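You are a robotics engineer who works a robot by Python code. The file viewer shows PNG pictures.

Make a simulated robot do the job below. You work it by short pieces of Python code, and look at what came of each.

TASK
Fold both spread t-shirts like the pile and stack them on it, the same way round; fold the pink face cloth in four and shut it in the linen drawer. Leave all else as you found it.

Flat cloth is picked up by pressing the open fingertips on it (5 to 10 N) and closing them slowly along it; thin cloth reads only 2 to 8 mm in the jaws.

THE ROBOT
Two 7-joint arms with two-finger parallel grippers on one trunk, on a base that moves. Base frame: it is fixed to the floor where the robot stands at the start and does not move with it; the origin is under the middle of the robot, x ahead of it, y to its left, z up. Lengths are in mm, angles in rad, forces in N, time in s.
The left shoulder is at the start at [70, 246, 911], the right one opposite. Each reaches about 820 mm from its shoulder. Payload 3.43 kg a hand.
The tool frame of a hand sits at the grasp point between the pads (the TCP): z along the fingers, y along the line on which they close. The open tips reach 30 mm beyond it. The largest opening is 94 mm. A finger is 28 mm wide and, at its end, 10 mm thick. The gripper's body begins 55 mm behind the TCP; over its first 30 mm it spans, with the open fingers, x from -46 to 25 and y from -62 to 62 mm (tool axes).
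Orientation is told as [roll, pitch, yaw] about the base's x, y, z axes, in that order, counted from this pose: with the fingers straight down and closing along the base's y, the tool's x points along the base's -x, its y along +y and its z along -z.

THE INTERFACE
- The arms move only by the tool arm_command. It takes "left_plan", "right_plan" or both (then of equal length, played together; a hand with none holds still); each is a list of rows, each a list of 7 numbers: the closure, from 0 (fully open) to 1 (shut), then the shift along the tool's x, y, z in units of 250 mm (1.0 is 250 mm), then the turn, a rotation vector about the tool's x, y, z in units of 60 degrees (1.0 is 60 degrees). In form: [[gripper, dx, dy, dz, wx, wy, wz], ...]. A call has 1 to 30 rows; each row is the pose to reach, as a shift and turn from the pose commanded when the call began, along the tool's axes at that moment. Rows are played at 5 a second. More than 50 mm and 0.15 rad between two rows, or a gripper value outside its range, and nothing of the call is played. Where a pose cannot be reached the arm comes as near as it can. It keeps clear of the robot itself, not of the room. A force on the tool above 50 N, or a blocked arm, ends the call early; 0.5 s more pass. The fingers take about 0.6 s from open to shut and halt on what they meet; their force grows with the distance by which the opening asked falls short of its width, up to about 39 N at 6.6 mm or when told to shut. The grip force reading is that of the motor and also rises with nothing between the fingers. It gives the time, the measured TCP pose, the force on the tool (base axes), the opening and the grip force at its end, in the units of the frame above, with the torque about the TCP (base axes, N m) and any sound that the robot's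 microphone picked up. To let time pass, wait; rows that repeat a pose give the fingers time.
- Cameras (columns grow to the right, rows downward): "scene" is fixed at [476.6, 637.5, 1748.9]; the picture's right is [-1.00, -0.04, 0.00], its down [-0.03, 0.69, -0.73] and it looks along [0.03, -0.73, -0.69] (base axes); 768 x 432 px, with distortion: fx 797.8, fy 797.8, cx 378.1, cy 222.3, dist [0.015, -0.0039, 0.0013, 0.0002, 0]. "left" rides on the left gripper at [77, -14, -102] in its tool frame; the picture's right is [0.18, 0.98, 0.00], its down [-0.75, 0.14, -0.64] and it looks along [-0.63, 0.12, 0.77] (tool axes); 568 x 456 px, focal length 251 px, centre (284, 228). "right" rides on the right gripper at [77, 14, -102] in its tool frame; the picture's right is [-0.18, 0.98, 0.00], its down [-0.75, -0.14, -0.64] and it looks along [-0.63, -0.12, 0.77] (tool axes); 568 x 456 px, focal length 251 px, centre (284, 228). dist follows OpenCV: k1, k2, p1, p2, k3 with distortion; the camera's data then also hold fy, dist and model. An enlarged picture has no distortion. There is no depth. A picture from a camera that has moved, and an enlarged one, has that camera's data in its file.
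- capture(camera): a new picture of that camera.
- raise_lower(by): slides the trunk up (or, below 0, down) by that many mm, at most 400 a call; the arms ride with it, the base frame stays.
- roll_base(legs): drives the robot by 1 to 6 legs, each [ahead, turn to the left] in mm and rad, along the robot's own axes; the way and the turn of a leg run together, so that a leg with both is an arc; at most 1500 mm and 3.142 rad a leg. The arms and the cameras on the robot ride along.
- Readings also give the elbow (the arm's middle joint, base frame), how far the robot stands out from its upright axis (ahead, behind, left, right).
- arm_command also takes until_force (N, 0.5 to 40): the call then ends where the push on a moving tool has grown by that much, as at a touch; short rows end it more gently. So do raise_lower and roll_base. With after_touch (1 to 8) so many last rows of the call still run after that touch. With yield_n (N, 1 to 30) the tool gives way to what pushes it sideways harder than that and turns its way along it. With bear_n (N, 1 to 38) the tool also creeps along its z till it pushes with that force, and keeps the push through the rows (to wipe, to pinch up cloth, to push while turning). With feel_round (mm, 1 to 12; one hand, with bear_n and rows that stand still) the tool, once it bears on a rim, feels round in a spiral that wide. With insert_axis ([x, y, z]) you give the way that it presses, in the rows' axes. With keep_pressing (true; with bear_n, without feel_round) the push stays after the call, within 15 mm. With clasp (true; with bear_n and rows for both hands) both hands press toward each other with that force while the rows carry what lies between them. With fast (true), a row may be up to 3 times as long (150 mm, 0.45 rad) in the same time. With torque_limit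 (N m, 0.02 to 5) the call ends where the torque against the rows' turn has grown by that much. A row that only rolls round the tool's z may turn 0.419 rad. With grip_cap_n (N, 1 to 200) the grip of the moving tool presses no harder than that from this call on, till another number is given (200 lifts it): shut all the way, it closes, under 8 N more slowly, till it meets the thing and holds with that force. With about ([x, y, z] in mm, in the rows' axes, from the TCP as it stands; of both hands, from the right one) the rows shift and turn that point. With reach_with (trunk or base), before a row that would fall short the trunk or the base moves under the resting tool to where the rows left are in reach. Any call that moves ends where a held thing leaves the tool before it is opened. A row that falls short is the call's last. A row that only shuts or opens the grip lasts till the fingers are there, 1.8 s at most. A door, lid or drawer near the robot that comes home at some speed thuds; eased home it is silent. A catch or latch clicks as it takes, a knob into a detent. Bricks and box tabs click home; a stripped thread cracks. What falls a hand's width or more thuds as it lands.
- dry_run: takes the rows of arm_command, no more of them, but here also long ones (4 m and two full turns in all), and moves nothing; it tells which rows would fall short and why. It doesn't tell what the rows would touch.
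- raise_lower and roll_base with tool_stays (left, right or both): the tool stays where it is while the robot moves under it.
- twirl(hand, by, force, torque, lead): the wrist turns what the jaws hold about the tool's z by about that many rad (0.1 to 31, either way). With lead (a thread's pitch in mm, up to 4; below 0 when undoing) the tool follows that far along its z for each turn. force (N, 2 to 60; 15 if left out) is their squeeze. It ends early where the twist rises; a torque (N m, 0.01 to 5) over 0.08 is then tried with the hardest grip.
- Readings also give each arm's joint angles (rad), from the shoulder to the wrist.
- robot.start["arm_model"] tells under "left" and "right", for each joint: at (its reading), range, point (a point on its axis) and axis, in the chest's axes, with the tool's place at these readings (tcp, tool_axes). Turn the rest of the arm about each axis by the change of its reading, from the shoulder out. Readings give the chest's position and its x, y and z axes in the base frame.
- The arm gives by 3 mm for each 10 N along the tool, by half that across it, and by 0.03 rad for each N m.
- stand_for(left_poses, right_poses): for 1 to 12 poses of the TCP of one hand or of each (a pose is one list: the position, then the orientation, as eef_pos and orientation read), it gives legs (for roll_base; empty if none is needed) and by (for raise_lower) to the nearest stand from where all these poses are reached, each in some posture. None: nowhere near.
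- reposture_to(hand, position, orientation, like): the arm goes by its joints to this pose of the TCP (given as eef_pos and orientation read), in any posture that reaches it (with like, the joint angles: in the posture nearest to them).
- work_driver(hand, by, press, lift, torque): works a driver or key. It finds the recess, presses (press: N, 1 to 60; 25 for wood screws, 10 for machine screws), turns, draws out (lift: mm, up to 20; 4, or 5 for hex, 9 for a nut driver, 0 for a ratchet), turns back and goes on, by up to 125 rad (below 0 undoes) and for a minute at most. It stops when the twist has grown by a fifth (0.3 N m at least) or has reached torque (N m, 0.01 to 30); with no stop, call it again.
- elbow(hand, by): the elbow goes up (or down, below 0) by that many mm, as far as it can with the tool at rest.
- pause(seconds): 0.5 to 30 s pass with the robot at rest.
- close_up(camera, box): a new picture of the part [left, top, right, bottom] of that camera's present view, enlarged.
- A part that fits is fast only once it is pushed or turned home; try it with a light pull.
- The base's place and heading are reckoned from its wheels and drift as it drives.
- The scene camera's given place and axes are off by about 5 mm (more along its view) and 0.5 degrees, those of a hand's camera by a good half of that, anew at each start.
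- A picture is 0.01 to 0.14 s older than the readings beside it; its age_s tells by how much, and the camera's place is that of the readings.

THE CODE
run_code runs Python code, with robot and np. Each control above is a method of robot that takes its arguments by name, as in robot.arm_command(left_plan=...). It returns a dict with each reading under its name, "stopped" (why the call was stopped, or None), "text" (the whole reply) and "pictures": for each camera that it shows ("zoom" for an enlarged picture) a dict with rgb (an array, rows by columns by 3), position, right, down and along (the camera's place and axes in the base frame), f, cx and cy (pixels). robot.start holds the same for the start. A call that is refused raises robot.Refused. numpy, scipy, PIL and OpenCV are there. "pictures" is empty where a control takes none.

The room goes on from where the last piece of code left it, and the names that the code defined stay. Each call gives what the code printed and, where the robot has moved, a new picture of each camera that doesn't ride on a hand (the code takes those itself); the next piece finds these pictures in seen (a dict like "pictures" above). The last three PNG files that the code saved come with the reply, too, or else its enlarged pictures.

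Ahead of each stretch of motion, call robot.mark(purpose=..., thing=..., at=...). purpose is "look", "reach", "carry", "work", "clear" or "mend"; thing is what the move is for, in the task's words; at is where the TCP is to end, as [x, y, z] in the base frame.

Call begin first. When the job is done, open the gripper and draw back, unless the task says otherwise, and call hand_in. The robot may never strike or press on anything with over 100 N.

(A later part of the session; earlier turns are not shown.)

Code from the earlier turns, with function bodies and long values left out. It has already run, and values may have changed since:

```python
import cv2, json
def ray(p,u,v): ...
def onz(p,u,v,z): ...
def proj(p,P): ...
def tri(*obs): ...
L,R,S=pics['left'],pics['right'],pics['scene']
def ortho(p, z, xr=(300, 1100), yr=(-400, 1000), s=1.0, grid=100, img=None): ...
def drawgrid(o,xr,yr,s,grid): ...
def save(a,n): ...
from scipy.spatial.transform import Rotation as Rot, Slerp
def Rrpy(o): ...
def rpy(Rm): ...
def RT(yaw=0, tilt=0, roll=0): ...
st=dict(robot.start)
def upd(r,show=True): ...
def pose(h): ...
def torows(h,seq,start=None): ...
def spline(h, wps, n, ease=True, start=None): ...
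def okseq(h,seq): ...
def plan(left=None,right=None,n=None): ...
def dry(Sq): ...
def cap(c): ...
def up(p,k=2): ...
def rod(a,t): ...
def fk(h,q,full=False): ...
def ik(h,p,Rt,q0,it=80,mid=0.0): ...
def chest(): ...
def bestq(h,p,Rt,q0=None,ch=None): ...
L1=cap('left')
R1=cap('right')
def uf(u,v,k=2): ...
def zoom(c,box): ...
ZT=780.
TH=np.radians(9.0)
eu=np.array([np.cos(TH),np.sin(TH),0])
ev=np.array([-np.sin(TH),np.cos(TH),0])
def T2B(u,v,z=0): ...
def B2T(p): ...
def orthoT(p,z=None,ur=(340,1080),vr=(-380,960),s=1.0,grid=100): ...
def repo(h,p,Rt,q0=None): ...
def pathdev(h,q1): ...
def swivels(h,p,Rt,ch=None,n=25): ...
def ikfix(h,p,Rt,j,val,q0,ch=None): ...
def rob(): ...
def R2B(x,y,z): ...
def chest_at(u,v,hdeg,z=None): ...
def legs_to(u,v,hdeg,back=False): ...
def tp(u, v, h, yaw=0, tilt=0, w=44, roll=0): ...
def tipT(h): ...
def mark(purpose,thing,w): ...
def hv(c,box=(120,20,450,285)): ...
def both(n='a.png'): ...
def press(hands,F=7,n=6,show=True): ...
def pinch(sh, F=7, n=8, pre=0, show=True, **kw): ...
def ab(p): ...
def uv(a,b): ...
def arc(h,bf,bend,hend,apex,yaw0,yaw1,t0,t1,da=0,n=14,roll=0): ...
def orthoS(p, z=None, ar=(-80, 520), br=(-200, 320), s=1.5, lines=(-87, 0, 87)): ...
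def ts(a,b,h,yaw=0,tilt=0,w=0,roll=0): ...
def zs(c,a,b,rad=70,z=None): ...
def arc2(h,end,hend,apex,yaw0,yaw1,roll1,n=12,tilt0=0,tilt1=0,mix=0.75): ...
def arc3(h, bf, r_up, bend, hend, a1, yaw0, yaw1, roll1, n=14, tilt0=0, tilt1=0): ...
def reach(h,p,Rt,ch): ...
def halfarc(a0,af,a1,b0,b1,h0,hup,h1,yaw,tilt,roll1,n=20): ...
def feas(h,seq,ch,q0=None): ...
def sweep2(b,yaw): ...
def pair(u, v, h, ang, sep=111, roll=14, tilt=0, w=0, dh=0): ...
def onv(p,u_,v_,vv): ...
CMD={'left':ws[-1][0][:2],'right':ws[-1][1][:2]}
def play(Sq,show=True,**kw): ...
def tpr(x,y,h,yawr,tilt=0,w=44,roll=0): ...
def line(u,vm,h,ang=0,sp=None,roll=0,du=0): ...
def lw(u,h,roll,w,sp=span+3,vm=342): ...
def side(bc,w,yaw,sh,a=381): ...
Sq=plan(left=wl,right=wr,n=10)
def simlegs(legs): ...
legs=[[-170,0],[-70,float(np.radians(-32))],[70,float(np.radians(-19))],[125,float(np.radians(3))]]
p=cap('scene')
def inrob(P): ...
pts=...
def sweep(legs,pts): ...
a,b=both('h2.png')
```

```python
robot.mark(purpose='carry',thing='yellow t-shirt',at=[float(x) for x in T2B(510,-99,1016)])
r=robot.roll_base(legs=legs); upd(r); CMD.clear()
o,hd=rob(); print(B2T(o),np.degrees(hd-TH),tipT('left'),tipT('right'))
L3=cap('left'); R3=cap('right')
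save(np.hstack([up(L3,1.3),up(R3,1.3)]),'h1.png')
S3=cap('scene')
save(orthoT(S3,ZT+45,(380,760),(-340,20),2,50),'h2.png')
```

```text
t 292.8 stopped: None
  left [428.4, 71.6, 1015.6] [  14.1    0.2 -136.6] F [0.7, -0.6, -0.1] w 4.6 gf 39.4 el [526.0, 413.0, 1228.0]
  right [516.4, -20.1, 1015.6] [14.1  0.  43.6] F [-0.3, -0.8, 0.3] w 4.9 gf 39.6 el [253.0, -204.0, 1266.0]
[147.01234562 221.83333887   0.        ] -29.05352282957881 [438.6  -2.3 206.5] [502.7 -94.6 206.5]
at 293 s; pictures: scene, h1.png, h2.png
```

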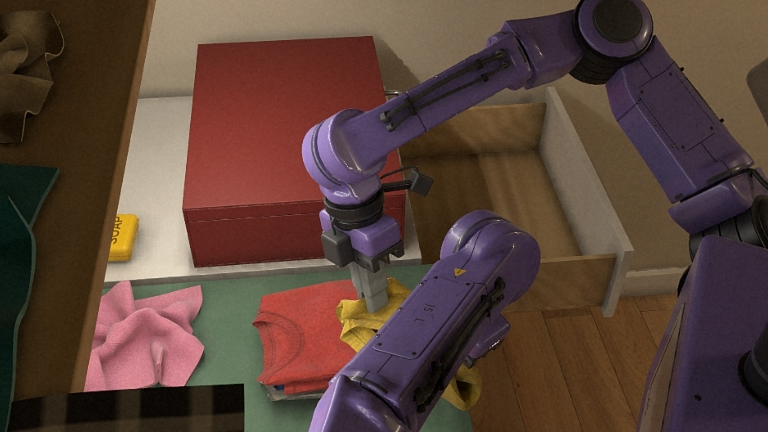

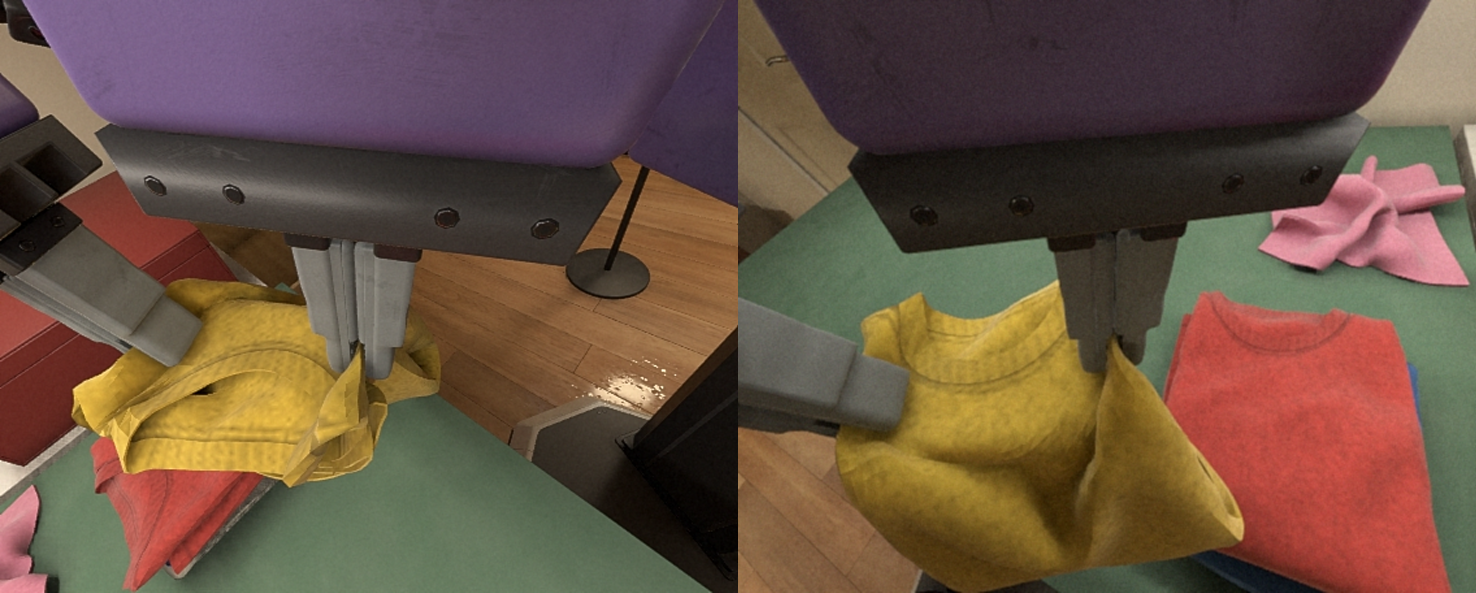

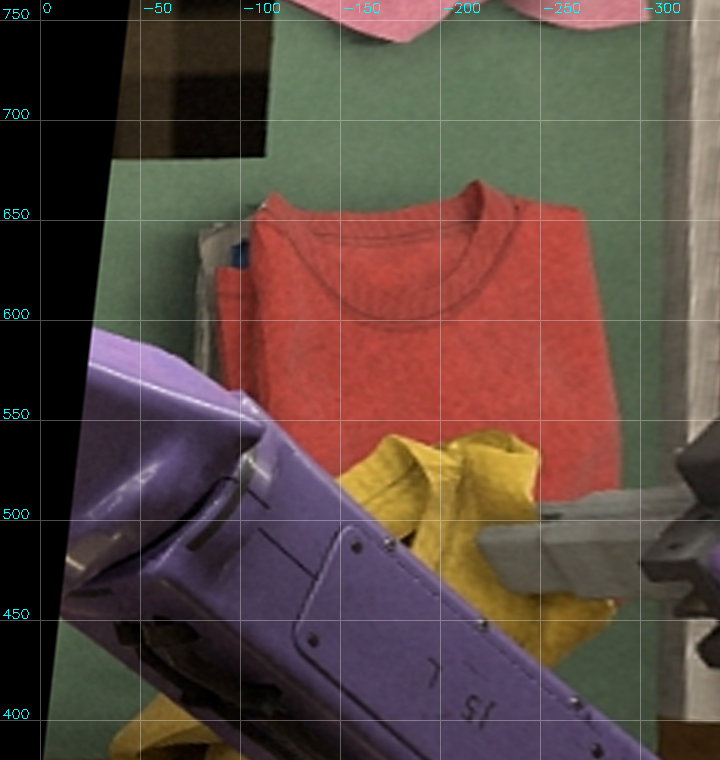

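```python
a=orthoT(R3,ZT+48,(380,720),(-340,-40),2,50); b=orthoT(L3,ZT+48,(380,720),(-340,-40),2,50)
save(np.hstack([a,b]),'h1.png')
save(orthoT(R3,ZT+3,(680,1080),(-400,-60),2,50),'h2.png')
```

```text
at 293 s; pictures: h1.png, h2.png
```

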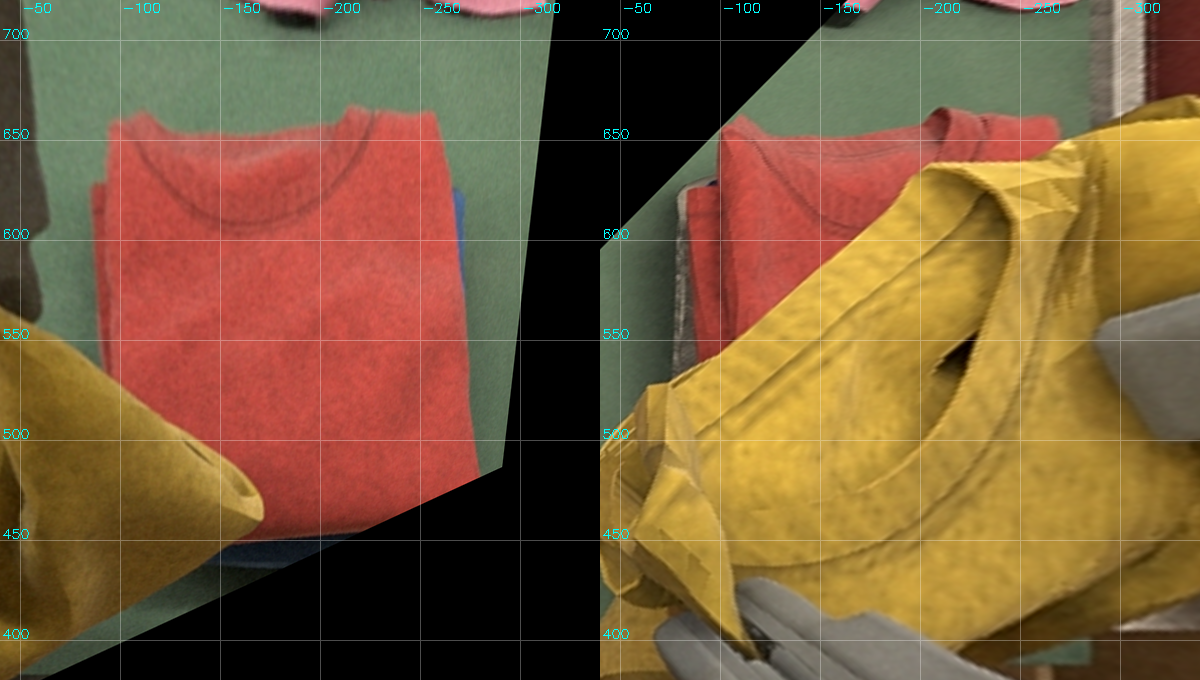

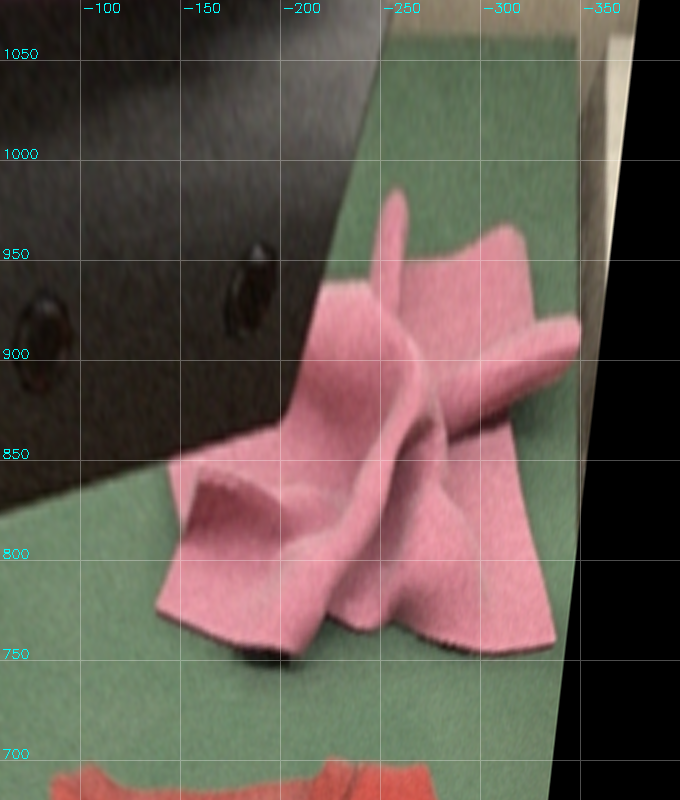

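```python
wp=[pair(478,-100,208,22,112),pair(500,-165,205,6,112),pair(520,-188,182,0,112)]
Sq=plan(left=[w[0] for w in wp],right=[w[1] for w in wp],n=13)
r=dry(Sq); print(r['text'][:300])
if 'every row' in r['text']:
    mark('carry','yellow t-shirt',wp[-1][1]); play(Sq)
    print(tipT('left'),tipT('right'))
    L3=cap('left'); R3=cap('right')
    save(np.hstack([up(L3,1.3),up(R3,1.3)]),'h1.png')
```

```text
dry 13 : every row is in reach
every row is in reach
t 296.3 stopped: None
  left [531.8, -41.6, 994.7] [  14.     0.  -171.1] F [0.8, -0.5, 0.7] w 4.4 gf 38.7 el [526.0, 338.0, 1144.0]
  right [551.4, -165.9, 994.1] [13.9 -0.1  9.2] F [0.7, 0.1, -0.2] w 4.9 gf 39.2 el [230.0, -235.0, 1242.0]
  > left joints allow a turn about the tool's z of: [2.443, -4.363]
  > right joints allow a turn about the tool's z of: [3.316, -4.363]
[ 518.7 -131.5  185.6] [ 518.7 -242.9  185. ]
at 296 s; pictures: scene, h1.png
```

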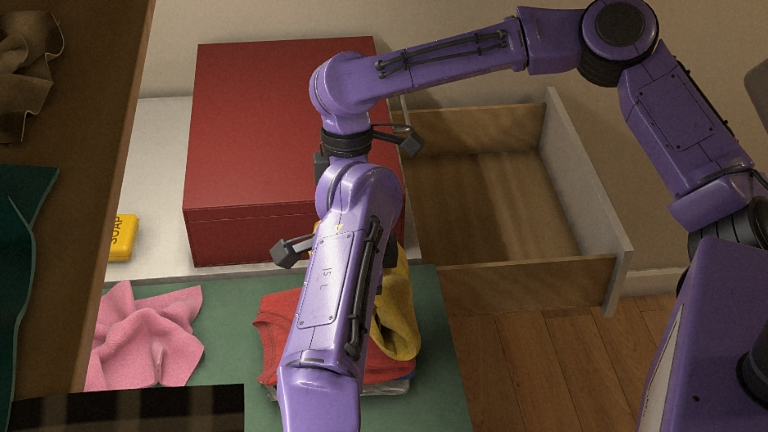

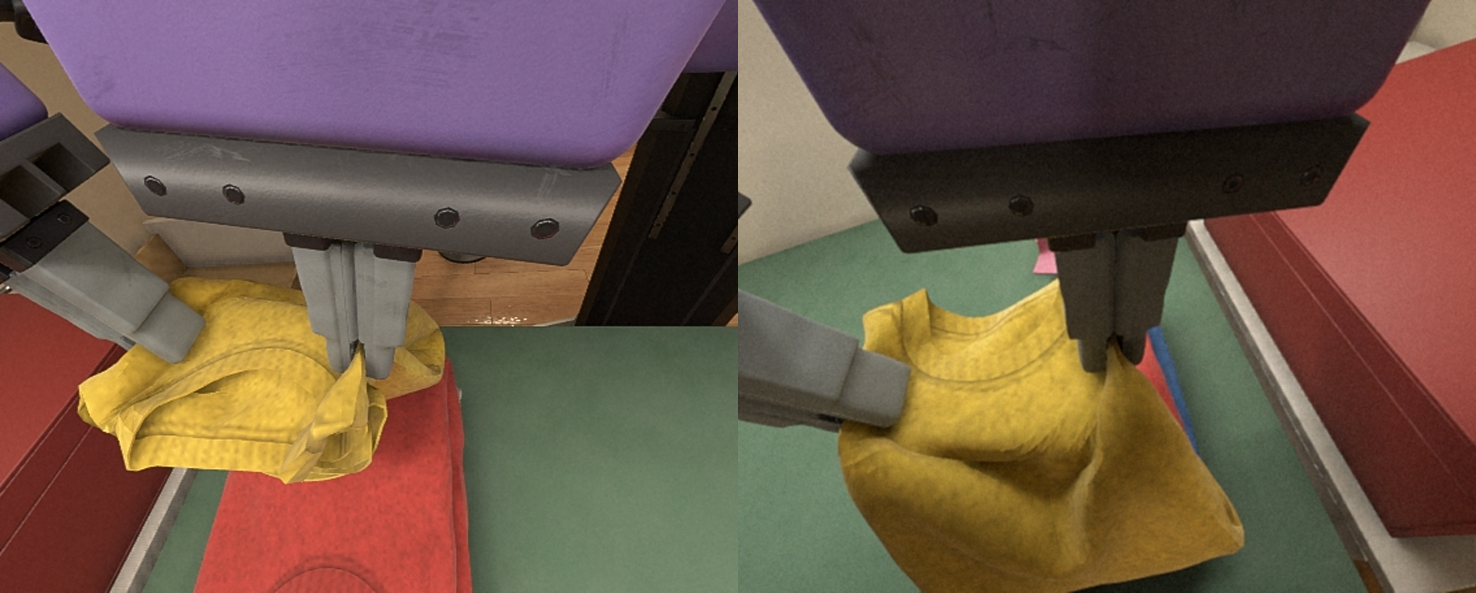

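```python
z=zoom('scene',[330,230,500,420]); save(z['rgb'],'h1.png'); print(z['rgb'].shape)
zl=zoom('left',[180,120,340,260]); save(zl['rgb'],'h2.png'); print(zl['rgb'].shape)
```

```text
(435, 768, 3)
(456, 568, 3)
at 296 s; pictures: h1.png, h2.png
```

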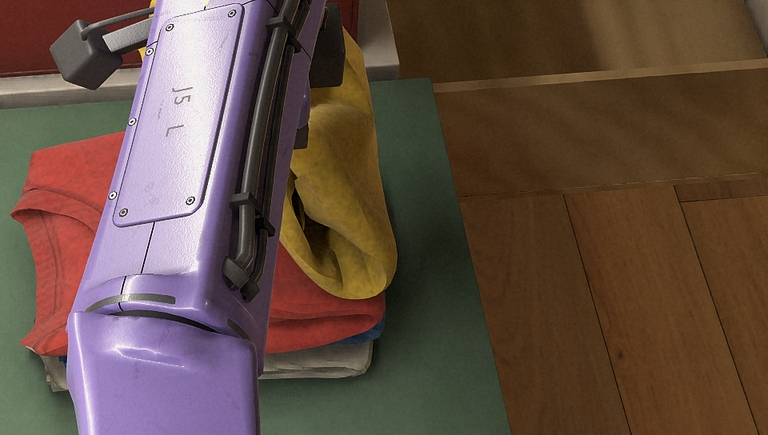

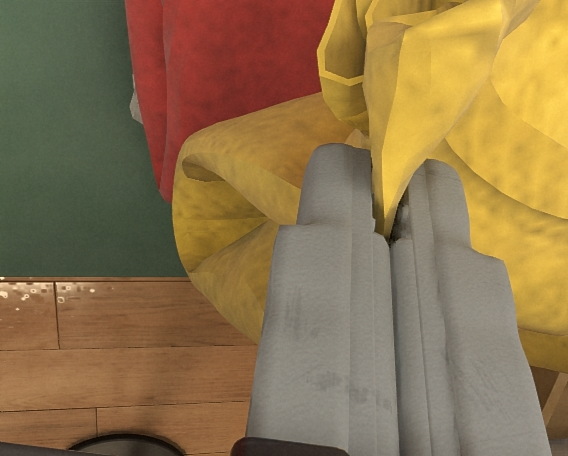

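```python
wp=[pair(524,-188,156,0,112),pair(556,-188,127,0,114),pair(581,-188,94,0,118),pair(596,-188,63,0,122)]
Sq=plan(left=[w[0] for w in wp],right=[w[1] for w in wp],n=13)
r=dry(Sq)
if 'every row' in r['text']:
    mark('carry','yellow t-shirt',wp[-1][1]); play(Sq)
    print(tipT('left'),tipT('right'))
    L3=cap('left'); R3=cap('right')
    save(np.hstack([up(L3,1.3),up(R3,1.3)]),'h1.png')
    z=zoom('scene',[230,230,470,420]); save(z['rgb'],'h2.png')
```

```text
dry 13 : every row is in reach
t 299.5 stopped: None
  left [606.4, -25.7, 875.4] [ 1.430e+01 -1.000e-01 -1.712e+02] F [0.2, -3.3, 2.9] w 4.4 gf 38.8 el [529.0, 348.0, 1077.0]
  right [627.9, -159.9, 875.9] [14.3  0.   8.8] F [-0.9, 1.7, 3.0] w 4.9 gf 38.9 el [316.0, -192.0, 1164.0]
  > left joints allow a turn about the tool's z of: [1.92, -4.712]
  > right joints allow a turn about the tool's z of: [3.142, -3.491]
[ 594.8 -127.7   66.3] [ 595.2 -248.7   66.8]
at 301 s; pictures: scene, h1.png, h2.png
```

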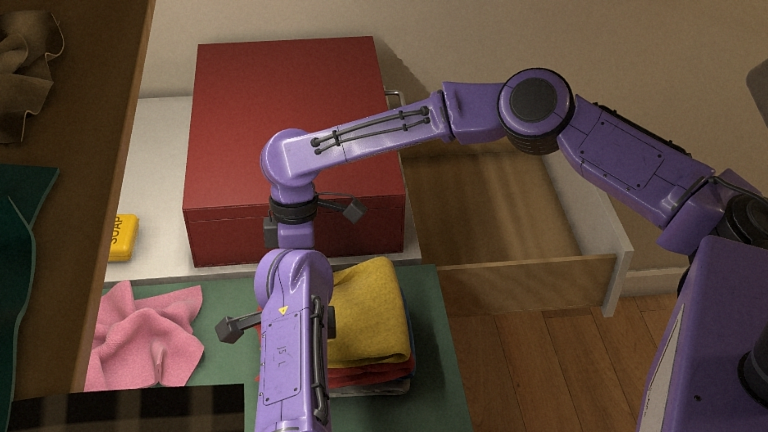

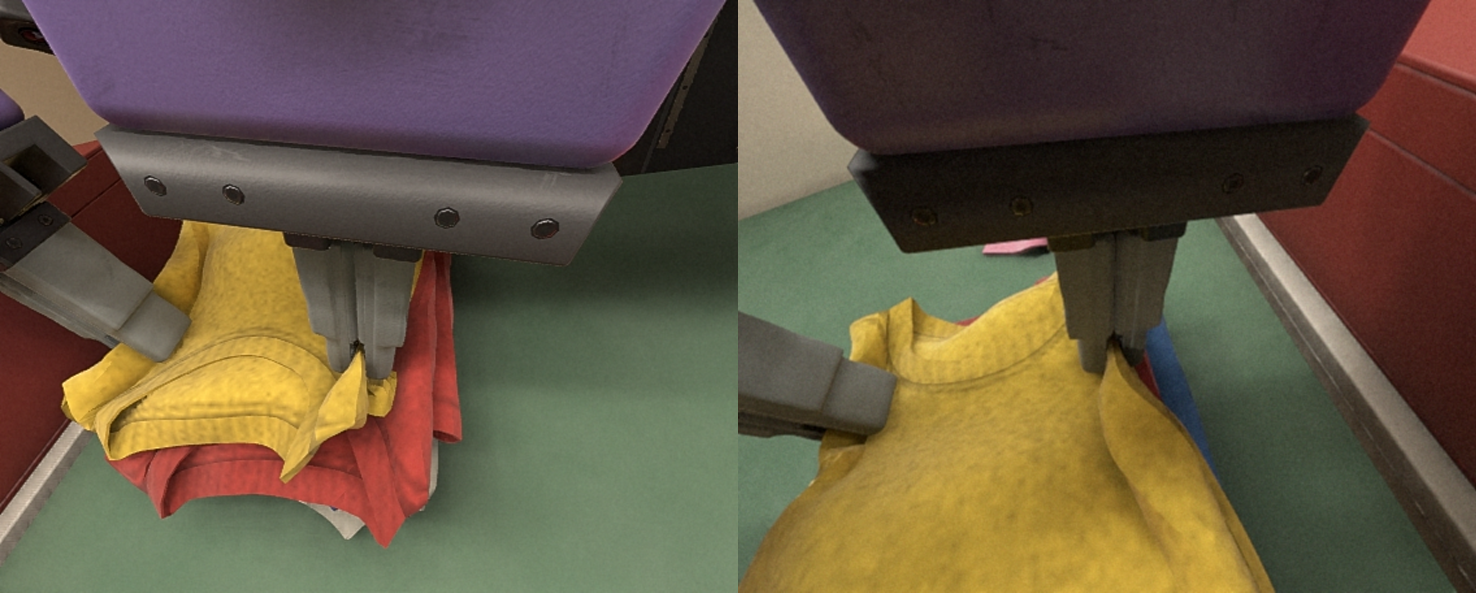

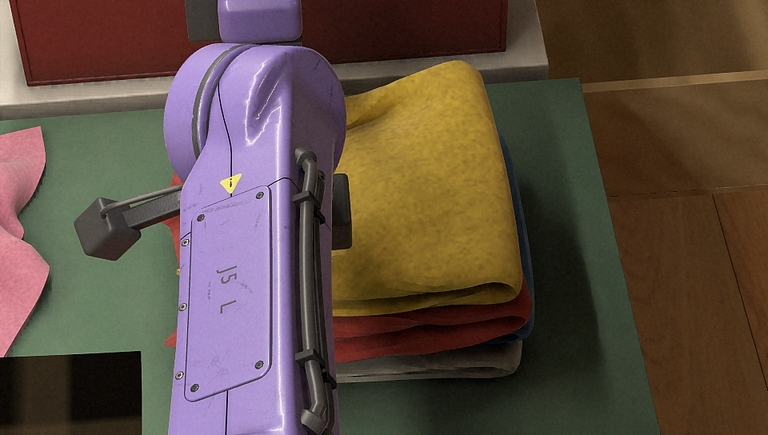

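```python
wp=[pair(596,-188,66,0,134,w=20),pair(596,-188,68,0,152,w=30),pair(596,-188,80,0,172,w=32),pair(596,-188,150,0,190,w=32,roll=10)]
Sq=plan(left=[w[0] for w in wp],right=[w[1] for w in wp],n=12)
for h in Sq:
    print(h,[np.round([*B2T(p+30*Rm[:,2])-[0,0,ZT],(1-g)*94],0).tolist()[1:] for p,Rm,g in Sq[h]])
```

```text
left [[-122.0, 70.0, 17.0], [-115.0, 73.0, 27.0], [-108.0, 78.0, 31.0], [-102.0, 85.0, 32.0], [-100.0, 93.0, 32.0], [-98.0, 102.0, 32.0], [-97.0, 111.0, 32.0], [-95.0, 120.0, 32.0], [-94.0, 129.0, 32.0], [-94.0, 138.0, 32.0], [-93.0, 147.0, 32.0], [-93.0, 155.0, 32.0]]
right [[-255.0, 71.0, 19.0], [-262.0, 73.0, 28.0], [-269.0, 78.0, 31.0], [-274.0, 86.0, 32.0], [-276.0, 94.0, 32.0], [-278.0, 102.0, 32.0], [-279.0, 111.0, 32.0], [-281.0, 120.0, 32.0], [-282.0, 129.0, 32.0], [-282.0, 138.0, 32.0], [-283.0, 147.0, 32.0], [-283.0, 155.0, 32.0]]
at 301 s; pictures: none, as the robot has not moved
```

```python
r=dry(Sq)
if 'every row' in r['text']:
    mark('clear','yellow t-shirt',wp[-1][1]); play(Sq)
    print(tipT('left'),tipT('right'))
    L3=cap('left'); R3=cap('right')
    save(np.hstack([up(L3,1.3),up(R3,1.3)]),'h1.png')
    a=orthoT(R3,ZT+70,(380,720),(-340,-40),2,50); b=orthoT(L3,ZT+70,(380,720),(-340,-40),2,50)
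    save(np.hstack([b,a]),'h2.png')
    z=zoom('scene',[230,230,470,420]); save(z['rgb'],'h3.png')
```

```text
dry 12 : every row is in reach
t 304.3 stopped: None
  left [602.5, 7.2, 963.8] [  10.1    0.  -170.9] F [1.4, 0.0, -0.8] w 30.4 gf 0.0 el [539.0, 370.0, 1128.0]
  right [633.9, -192.1, 964.0] [10.1  0.2  8.7] F [0.3, -0.8, 0.1] w 30.9 gf 0.2 el [309.0, -189.0, 1199.0]
  > left joints allow a turn about the tool's z of: [2.269, -4.712]
  > right joints allow a turn about the tool's z of: [3.142, -3.665]
[596.2 -92.4 154.3] [ 596.  -283.6  154.5]
at 304 s; pictures: scene, h1.png, h2.png, h3.png
```

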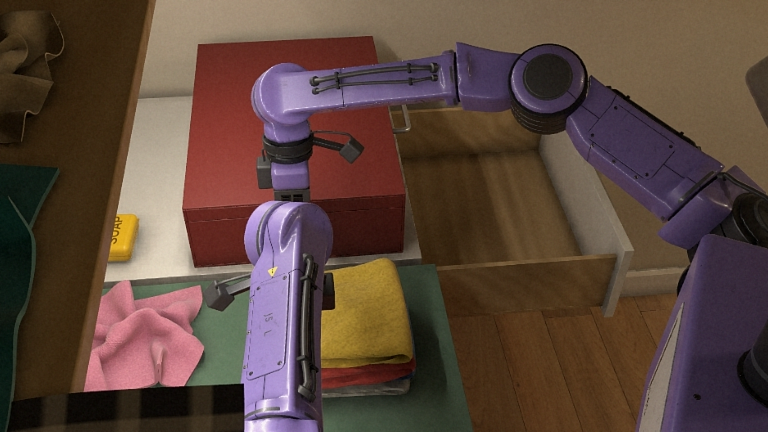

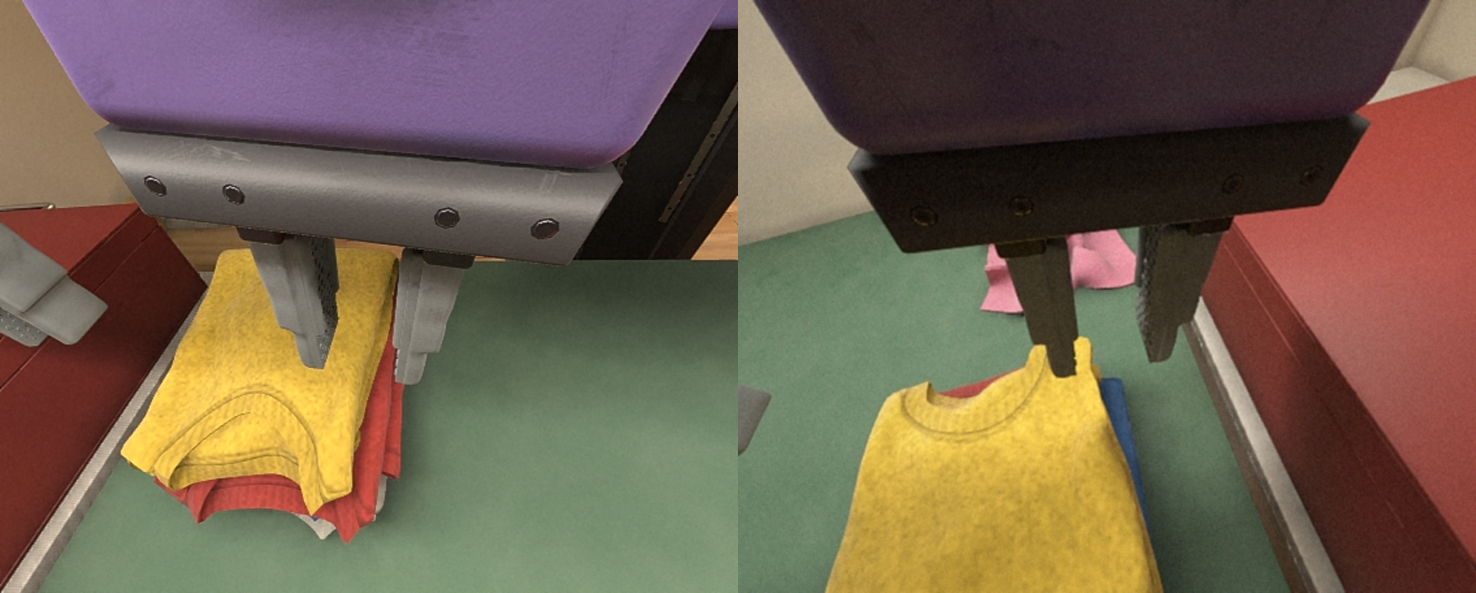

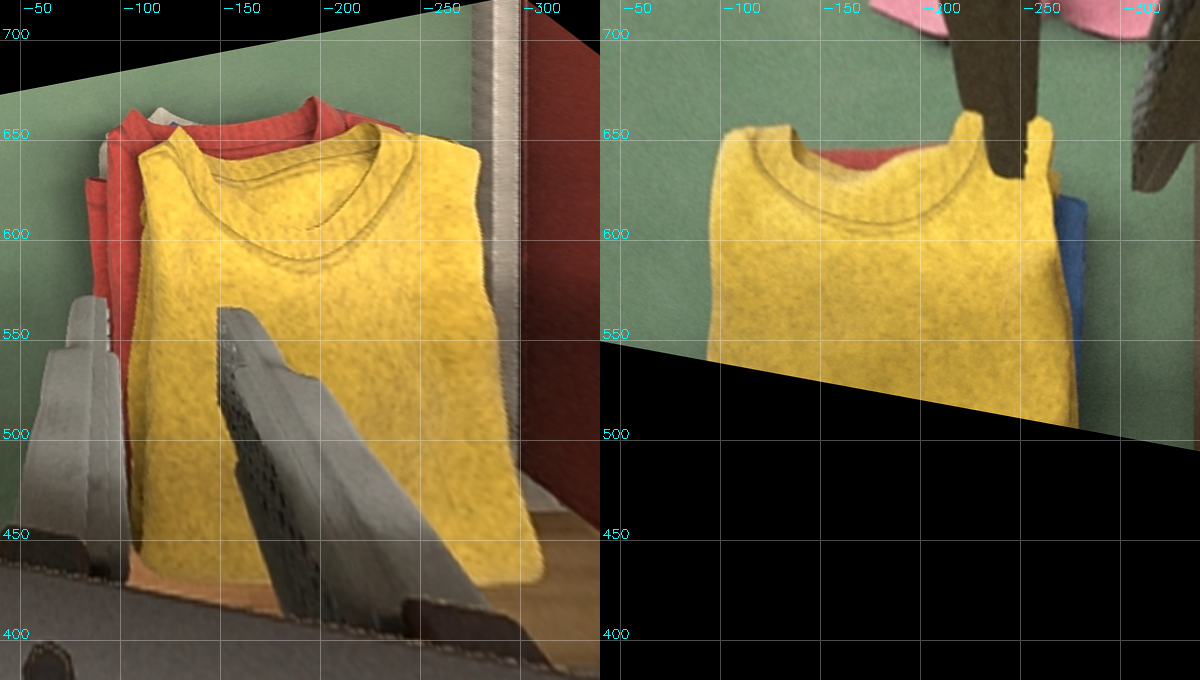

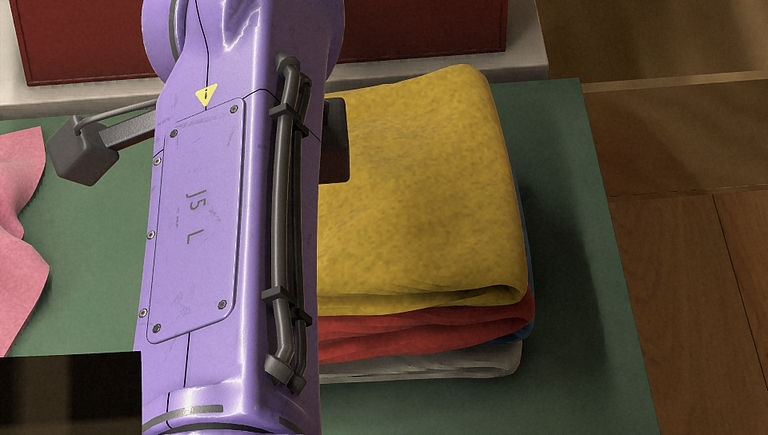

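```python
Zp=zoom('scene',[60,265,230,405]); save(Zp['rgb'],'h1.png')
S3=cap('scene')
ims=[orthoT(Zp,ZT+3,(700,1060),(-380,-60),1.5,50)]
for nm in ['R1','L2','L1','R','L']:
    p=globals()[nm]; print(nm,B2T(p['position']).round(),np.round(p['along'],2))
ims.append(orthoT(R1,ZT+3,(700,1060),(-380,-60),1.5,50)); ims.append(orthoT(R,ZT+3,(700,1060),(-380,-60),1.5,50))
save(np.hstack(ims),'h2.png')
zr=zoom('right',[230,220,400,330]); save(zr['rgb'][::-1,::-1],'h3.png')
```

```text
R1 [ 262. -431. 1275.] [ 0.63 -0.12 -0.76]
L2 [ 376.  336. 1345.] [ 0.66  0.24 -0.71]
L1 [ 392.  -21. 1282.] [ 0.63  0.12 -0.76]
R [ 262. -431. 1126.] [ 0.63 -0.12 -0.76]
L [ 392.  -21. 1132.] [ 0.63  0.12 -0.76]
at 304 s; pictures: h1.png, h2.png, h3.png
```

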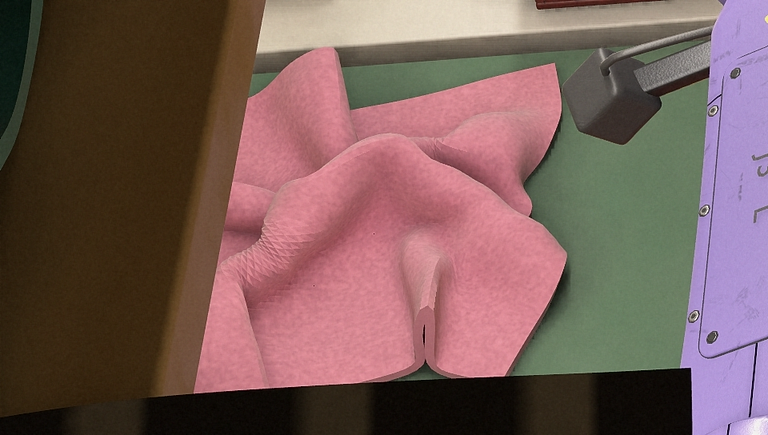

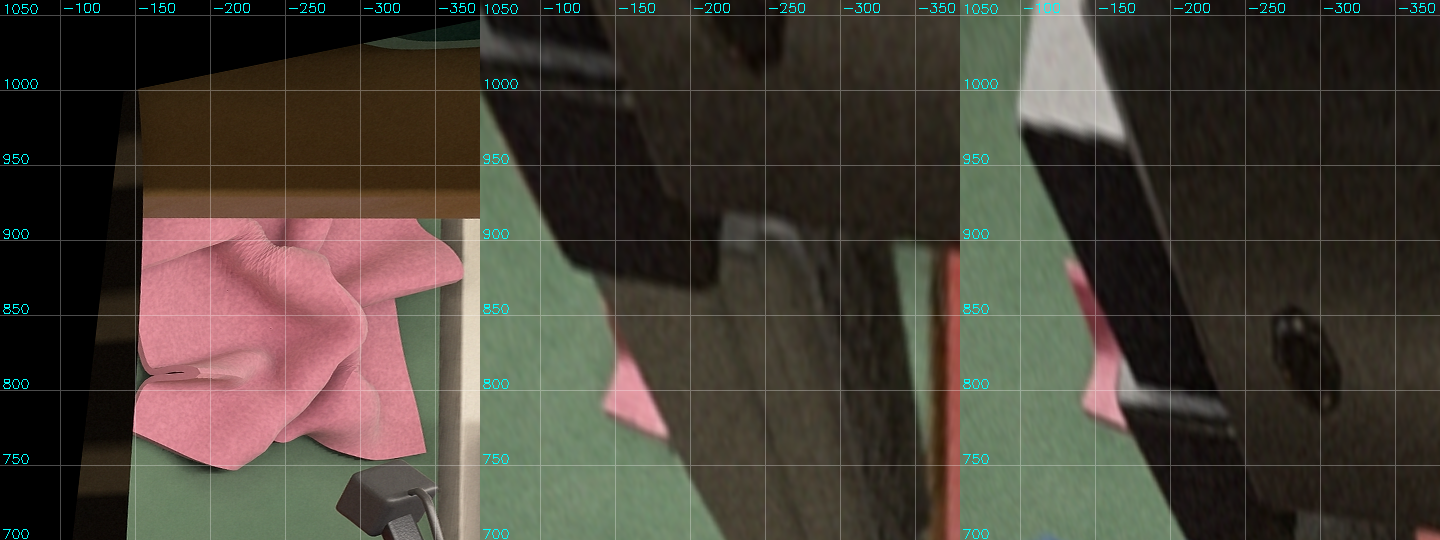

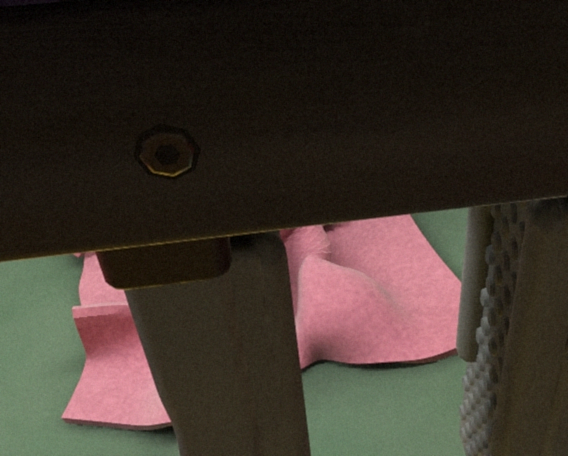

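```python
for nm,(a,b) in {'top far-left':(183,209),'bot far-left':(195,266),'top near-left':(404,192),'bot near-left':(404,250)}.items():
    print(nm,[B2T(onz(S3,a,b,z)).round() for z in ((905,915,925) if 'top' in nm else (790,795,800))])
save(up(R3,2),'h1.png')
ims=[orthoT(L1,ZT+3,(700,1060),(-400,-60),2,50),orthoT(L,ZT+3,(700,1060),(-400,-60),2,50)]
save(np.hstack(ims),'h2.png')
```

```text
top far-left [array([ 769., -395.,  905.]), array([ 767., -384.,  915.]), array([ 765., -373.,  925.])]
bot far-left [array([ 768., -381.,  790.]), array([ 767., -376.,  795.]), array([ 766., -371.,  800.])]
top near-left [array([ 420., -396.,  905.]), array([ 422., -384.,  915.]), array([ 424., -373.,  925.])]
bot near-left [array([ 420., -379.,  790.]), array([ 421., -374.,  795.]), array([ 421., -369.,  800.])]
at 304 s; pictures: h1.png, h2.png
```

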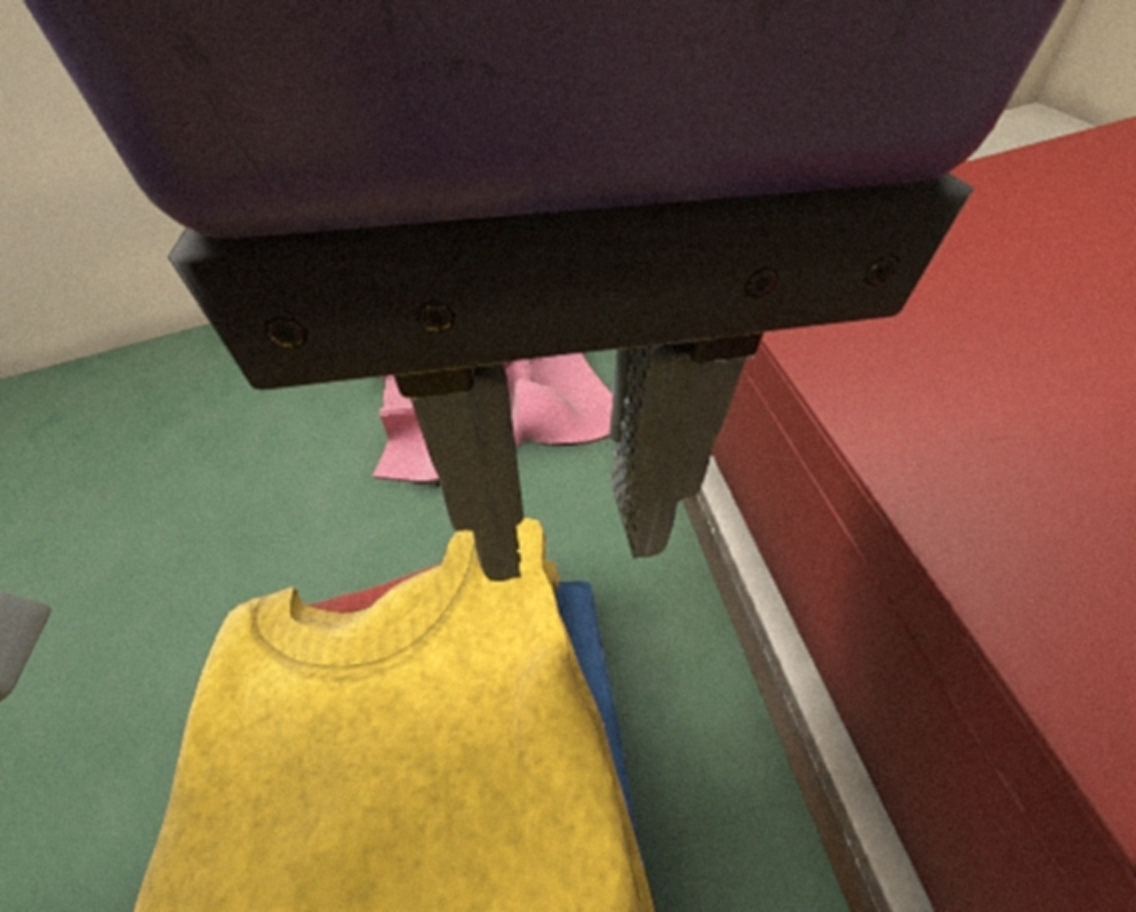

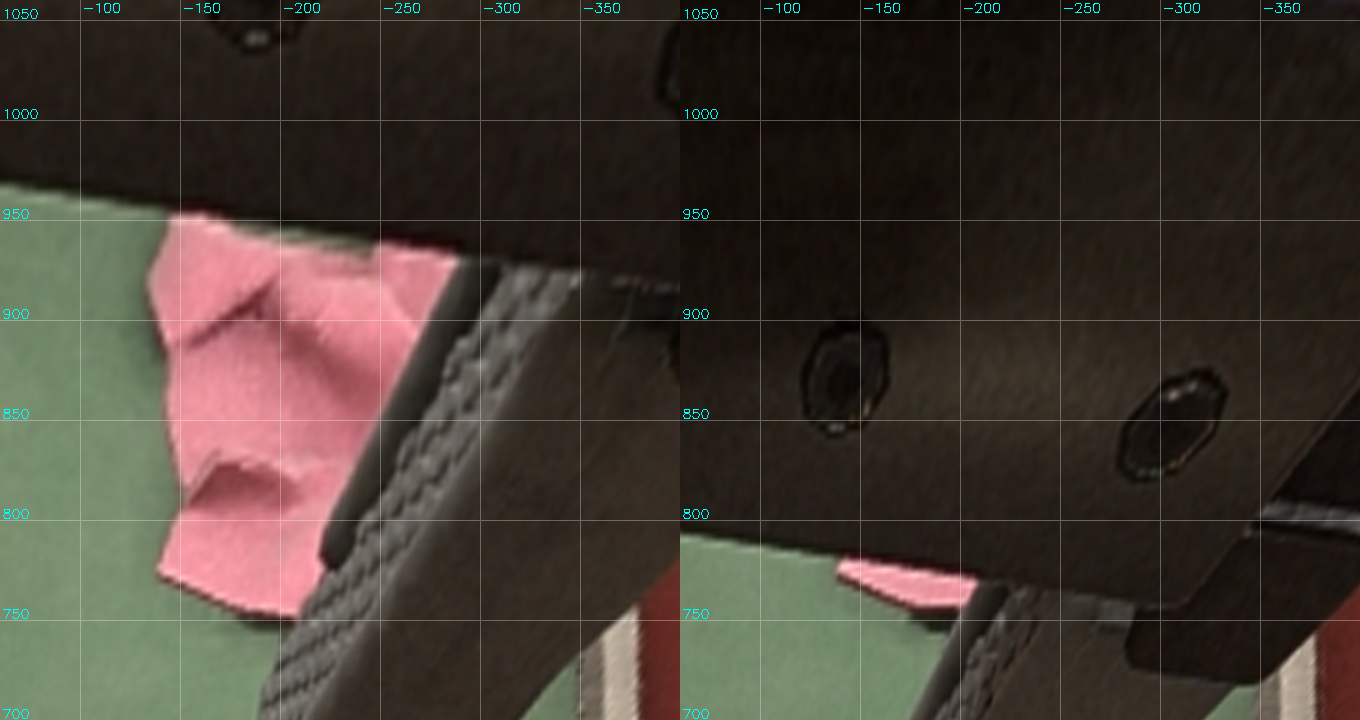

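```python
X,e=tri((S3,183,209),(R3,*uf(762,335))); print(B2T(X),e)
print([B2T(onz(R3,*uf(762,335),z)).round() for z in (910,915,920,925)])
print('bottom',[B2T(onz(R3,*uf(940,911),z)).round() for z in (790,795,800)])
def lin(a,b,n):
    sl=Slerp([0,1],Rot.from_matrix(np.array([a[1],b[1]])))
    return [(a[0]+(b[0]-a[0])*k/n,sl(k/n).as_matrix(),0) for k in range(1,n+1)]
def chain(h,wps,n=4):
    out=[]; 
    for a,b in zip(wps[:-1],wps[1:]): out+=lin(a,b,n)
    return [wps[0]]+out
VR=-10; VL=VR+250
def seqs(VR,VL,tl=15):
    Lw=[tp(700,-100,150,-130,10),tp(778,-156,0,-105,tl),tp(770,-100,230,-90,10),tp(760,VL,230,-90,0),tp(600,VL,90,-90,0),tp(800,VL,5,-90,0,0,-22),tp(860,VL,5,-90,0,0,-22)]
    Rw=[tp(700,-280,150,45,-10),tp(765,-320,0,90,-18),tp(770,-300,230,90,-10),tp(760,VR,230,90,0),tp(600,VR,90,90,0),tp(800,VR,5,90,0,0,22),tp(860,VR,5,90,0,0,22)]
    return chain('left',Lw),chain('right',Rw)
Lq,Rq=seqs(VR,VL)
print(RT(-90+9,0,-22)[:,2]@eu,RT(90+9,0,22)[:,2]@eu)
for u,v,hd_ in [(250,0,-10),(250,0,0),(250,30,-10),(265,-20,-5),(250,50,-20),(265,20,-15),(230,0,-10)]:
    for z in (1117,1050):
        ch=chest_at(u,v,hd_,z); print(u,v,hd_,z,feas('left',Lq,ch),feas('right',Rq,ch))
```

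```text
[ 775.51928718 -445.0978378   839.8       ] [16.8, 16.8]
[array([ 683., -386.,  910.]), array([ 678., -383.,  915.]), array([ 673., -380.,  920.]), array([ 667., -377.,  925.])]
bottom [array([ 482., -381.,  790.]), array([ 483., -379.,  795.]), array([ 484., -378.,  800.])]
-0.374606593415912 -0.374606593415912
250 0 -10 1117 (np.float64(29.3), 4, np.float64(0.0)) (np.float64(206.2), 2, np.float64(0.0))
250 0 -10 1050 (np.float64(23.7), 4, np.float64(0.0)) (np.float64(189.6), 2, np.float64(0.0))
250 0 0 1117 (np.float64(16.5), 4, np.float64(0.1)) (np.float64(99.0), 2, np.float64(0.08))
250 0 0 1050 (np.float64(0.0), 4, np.float64(0.11)) (np.float64(91.0), 2, np.float64(0.07))
250 30 -10 1117 (np.float64(28.0), 4, np.float64(0.0)) (np.float64(162.1), 2, np.float64(0.0))
250 30 -10 1050 (np.float64(22.6), 4, np.float64(0.0)) (np.float64(146.7), 2, np.float64(0.0))
265 -20 -5 1117 (np.float64(15.1), 4, np.float64(0.0)) (np.float64(156.6), 2, np.float64(0.0))
265 -20 -5 1050 (np.float64(10.5), 4, np.float64(0.0)) (np.float64(120.2), 2, np.float64(0.0))
250 50 -20 1117 (np.float64(121.1), 4, np.float64(0.0)) (np.float64(252.6), 2, np.float64(0.0))
250 50 -20 1050 (np.float64(106.7), 4, np.float64(0.0)) (np.float64(284.2), 2, np.float64(0.0))
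265 20 -15 1117 (np.float64(113.6), 4, np.float64(0.0)) (np.float64(225.6), 2, np.float64(0.0))
265 20 -15 1050 (np.float64(100.1), 4, np.float64(0.0)) (np.float64(217.2), 2, np.float64(0.0))
230 0 -10 1117 (np.float64(0.0), 4, np.float64(0.03)) (np.float64(231.9), 2, np.float64(0.0))
230 0 -10 1050 (np.float64(0.0), 4, np.float64(0.03)) (np.float64(235.9), 2, np.float64(0.0))
at 304 s; pictures: none, as the robot has not moved
```

```python
def cf(c,ang):
    a=np.array([np.cos(np.radians(ang)),np.sin(np.radians(ang))]); b=np.array([-a[1],a[0]]); c=np.array(c,float)
    return lambda x,y: c+a*x+b*y
def pinchseq(tl=15):
    Lw=[tp(700,-100,150,-130,10),tp(778,-156,0,-105,tl),tp(770,-100,230,-90,10)]
    Rw=[tp(700,-280,150,45,-10),tp(765,-320,0,90,-18),tp(770,-300,230,90,-10)]
    return chain('left',Lw,2),chain('right',Rw,2)
def foldseq(c,ang,H=142):
    f=cf(c,ang)
    Lw=[tp(*f(-H,H-15),290,ang-90,0,0,10),tp(*f(60,H-15),100,ang-90),tp(*f(-H+10,H-15),5,ang-90,0,0,22),tp(*f(-H-40,H-15),20,ang-90,0,0,22),tp(*f(-60,0),100,ang-150),
        tp(*f(-16,-H+5),0,ang-180),tp(*f(-16,0),135,ang-180,0,0,10),tp(*f(-16,H),8,ang-180,0,0,22),tp(*f(-16,H+40),20,ang-180,0,0,22)]
    Rw=[tp(*f(-H,-H+15),290,ang+90,0,0,-10),tp(*f(60,-H+15),100,ang+90),tp(*f(-H+10,-H+15),5,ang+90,0,0,-22),tp(*f(-H-40,-H+15),20,ang+90,0,0,-22),tp(*f(-160,-H),100,ang+30),
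        tp(*f(-126,-H+5),0,ang),tp(*f(-126,0),135,ang,0,0,-10),tp(*f(-126,H),8,ang,0,0,-22),tp(*f(-126,H+40),20,ang,0,0,-22)]
    return chain('left',Lw,2),chain('right',Rw,2)
print([ (RT(y+9,0,r_)[:,2]@eu).round(2) for y,r_ in((-90,22),(90,-22))],[(RT(y+9,0,r_)[:,2]@ev).round(2) for y,r_ in((-180,22),(0,-22))])
Lq,Rq=pinchseq(20)
fm=lambda t:(float(t[0]),t[1],float(t[2]))
for u,v,hd_ in [(250,60,0),(250,60,-10),(250,60,-20),(250,100,-15),(250,100,-25),(250,20,0),(220,100,-20),(250,140,-25)]:
    ch=chest_at(u,v,hd_,1080); print(u,v,hd_,fm(feas('left',Lq,ch)),fm(feas('right',Rq,ch)))
```

```text
[np.float64(0.37), np.float64(0.37)] [np.float64(-0.37), np.float64(-0.37)]
250 60 0 (42.6, 2, 0.0) (0.0, 1, 0.49)
250 60 -10 (0.0, 2, 0.37) (0.0, 1, 0.64)
250 60 -20 (0.0, 2, 0.69) (0.0, 2, 0.69)
250 100 -15 (0.0, 2, 0.38) (0.0, 1, 0.71)
250 100 -25 (0.0, 2, 0.71) (0.0, 2, 0.57)
250 20 0 (0.0, 2, 0.19) (0.0, 1, 0.51)
220 100 -20 (0.0, 2, 0.49) (0.0, 2, 0.6)
250 140 -25 (0.0, 2, 0.55) (0.0, 2, 0.59)
at 304 s; pictures: none, as the robot has not moved
```

```python
qL=np.array(st['left_joint angles']); qR=np.array(st['right_joint angles'])
for (u,v,hd_) in [(250,100,-12),(250,100,0),(250,100,10),(250,60,-8),(230,100,0),(250,140,-15),(250,140,0)]:
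    for c,ang in [((730,140),15),((730,140),25),((720,170),0)]:
        Lq,Rq=foldseq(c,ang); ch=chest_at(u,v,hd_,1080)
        print(u,v,hd_,c,ang,'f1',fm(feas('left',Lq[:7],ch)),fm(feas('right',Rq[:7],ch)),'all',fm(feas('left',Lq,ch)),fm(feas('right',Rq,ch)))
```

```text
250 100 -12 (730, 140) 15 f1 (252.7, 4, 0.0) (0.0, 4, 0.07) all (252.7, 4, 0.0) (258.5, 2, 0.0)
250 100 -12 (730, 140) 25 f1 (114.9, 4, 0.0) (0.0, 4, 0.15) all (114.9, 4, 0.0) (164.5, 2, 0.0)
250 100 -12 (720, 170) 0 f1 (539.1, 2, 0.0) (0.0, 4, 0.11) all (539.1, 2, 0.0) (408.4, 2, 0.0)
250 100 0 (730, 140) 15 f1 (118.8, 4, 0.0) (83.4, 4, 0.0) all (118.8, 4, 0.0) (109.1, 2, 0.0)
250 100 0 (730, 140) 25 f1 (18.8, 4, 0.0) (26.5, 4, 0.0) all (18.8, 4, 0.0) (37.6, 2, 0.0)
250 100 0 (720, 170) 0 f1 (317.5, 4, 0.0) (22.6, 4, 0.0) all (317.5, 4, 0.0) (268.2, 2, 0.0)
250 100 10 (730, 140) 15 f1 (27.9, 4, 0.0) (219.2, 4, 0.0) all (27.9, 4, 0.0) (219.2, 2, 0.0)
250 100 10 (730, 140) 25 f1 (0.0, 4, 0.08) (149.4, 4, 0.0) all (28.3, 2, 0.0) (149.4, 4, 0.0)
250 100 10 (720, 170) 0 f1 (144.5, 4, 0.0) (113.6, 4, 0.0) all (144.5, 4, 0.0) (176.0, 2, 0.0)
250 60 -8 (730, 140) 15 f1 (340.7, 4, 0.0) (0.0, 4, 0.08) all (340.7, 4, 0.0) (314.2, 2, 0.0)
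250 60 -8 (730, 140) 25 f1 (178.3, 4, 0.0) (0.0, 4, 0.13) all (178.3, 4, 0.0) (218.2, 2, 0.0)
250 60 -8 (720, 170) 0 f1 (496.2, 2, 0.0) (0.0, 4, 0.17) all (496.2, 2, 0.0) (475.0, 2, 0.0)
230 100 0 (730, 140) 15 f1 (84.5, 4, 0.0) (35.4, 4, 0.0) all (84.5, 4, 0.0) (109.3, 2, 0.0)
230 100 0 (730, 140) 25 f1 (0.0, 4, 0.01) (0.0, 4, 0.03) all (0.0, 4, 0.01) (30.6, 2, 0.0)
230 100 0 (720, 170) 0 f1 (227.3, 4, 0.0) (0.0, 4, 0.01) all (227.3, 4, 0.0) (292.1, 2, 0.0)
250 140 -15 (730, 140) 15 f1 (167.1, 4, 0.0) (0.0, 4, 0.07) all (167.1, 4, 0.0) (193.1, 2, 0.0)
250 140 -15 (730, 140) 25 f1 (45.5, 4, 0.0) (0.0, 4, 0.17) all (49.3, 4, 0.0) (103.4, 2, 0.0)
250 140 -15 (720, 170) 0 f1 (597.9, 2, 0.0) (0.0, 4, 0.05) all (597.9, 2, 0.0) (370.1, 2, 0.0)
250 140 0 (730, 140) 15 f1 (35.2, 4, 0.0) (125.6, 4, 0.0) all (35.2, 4, 0.0) (125.6, 2, 0.0)
250 140 0 (730, 140) 25 f1 (0.0, 4, 0.09) (44.4, 4, 0.0) all (0.0, 4, 0.09) (44.4, 4, 0.0)
250 140 0 (720, 170) 0 f1 (227.6, 4, 0.0) (103.6, 4, 0.0) all (227.6, 4, 0.0) (209.8, 2, 0.0)
at 304 s; pictures: none, as the robot has not moved
```

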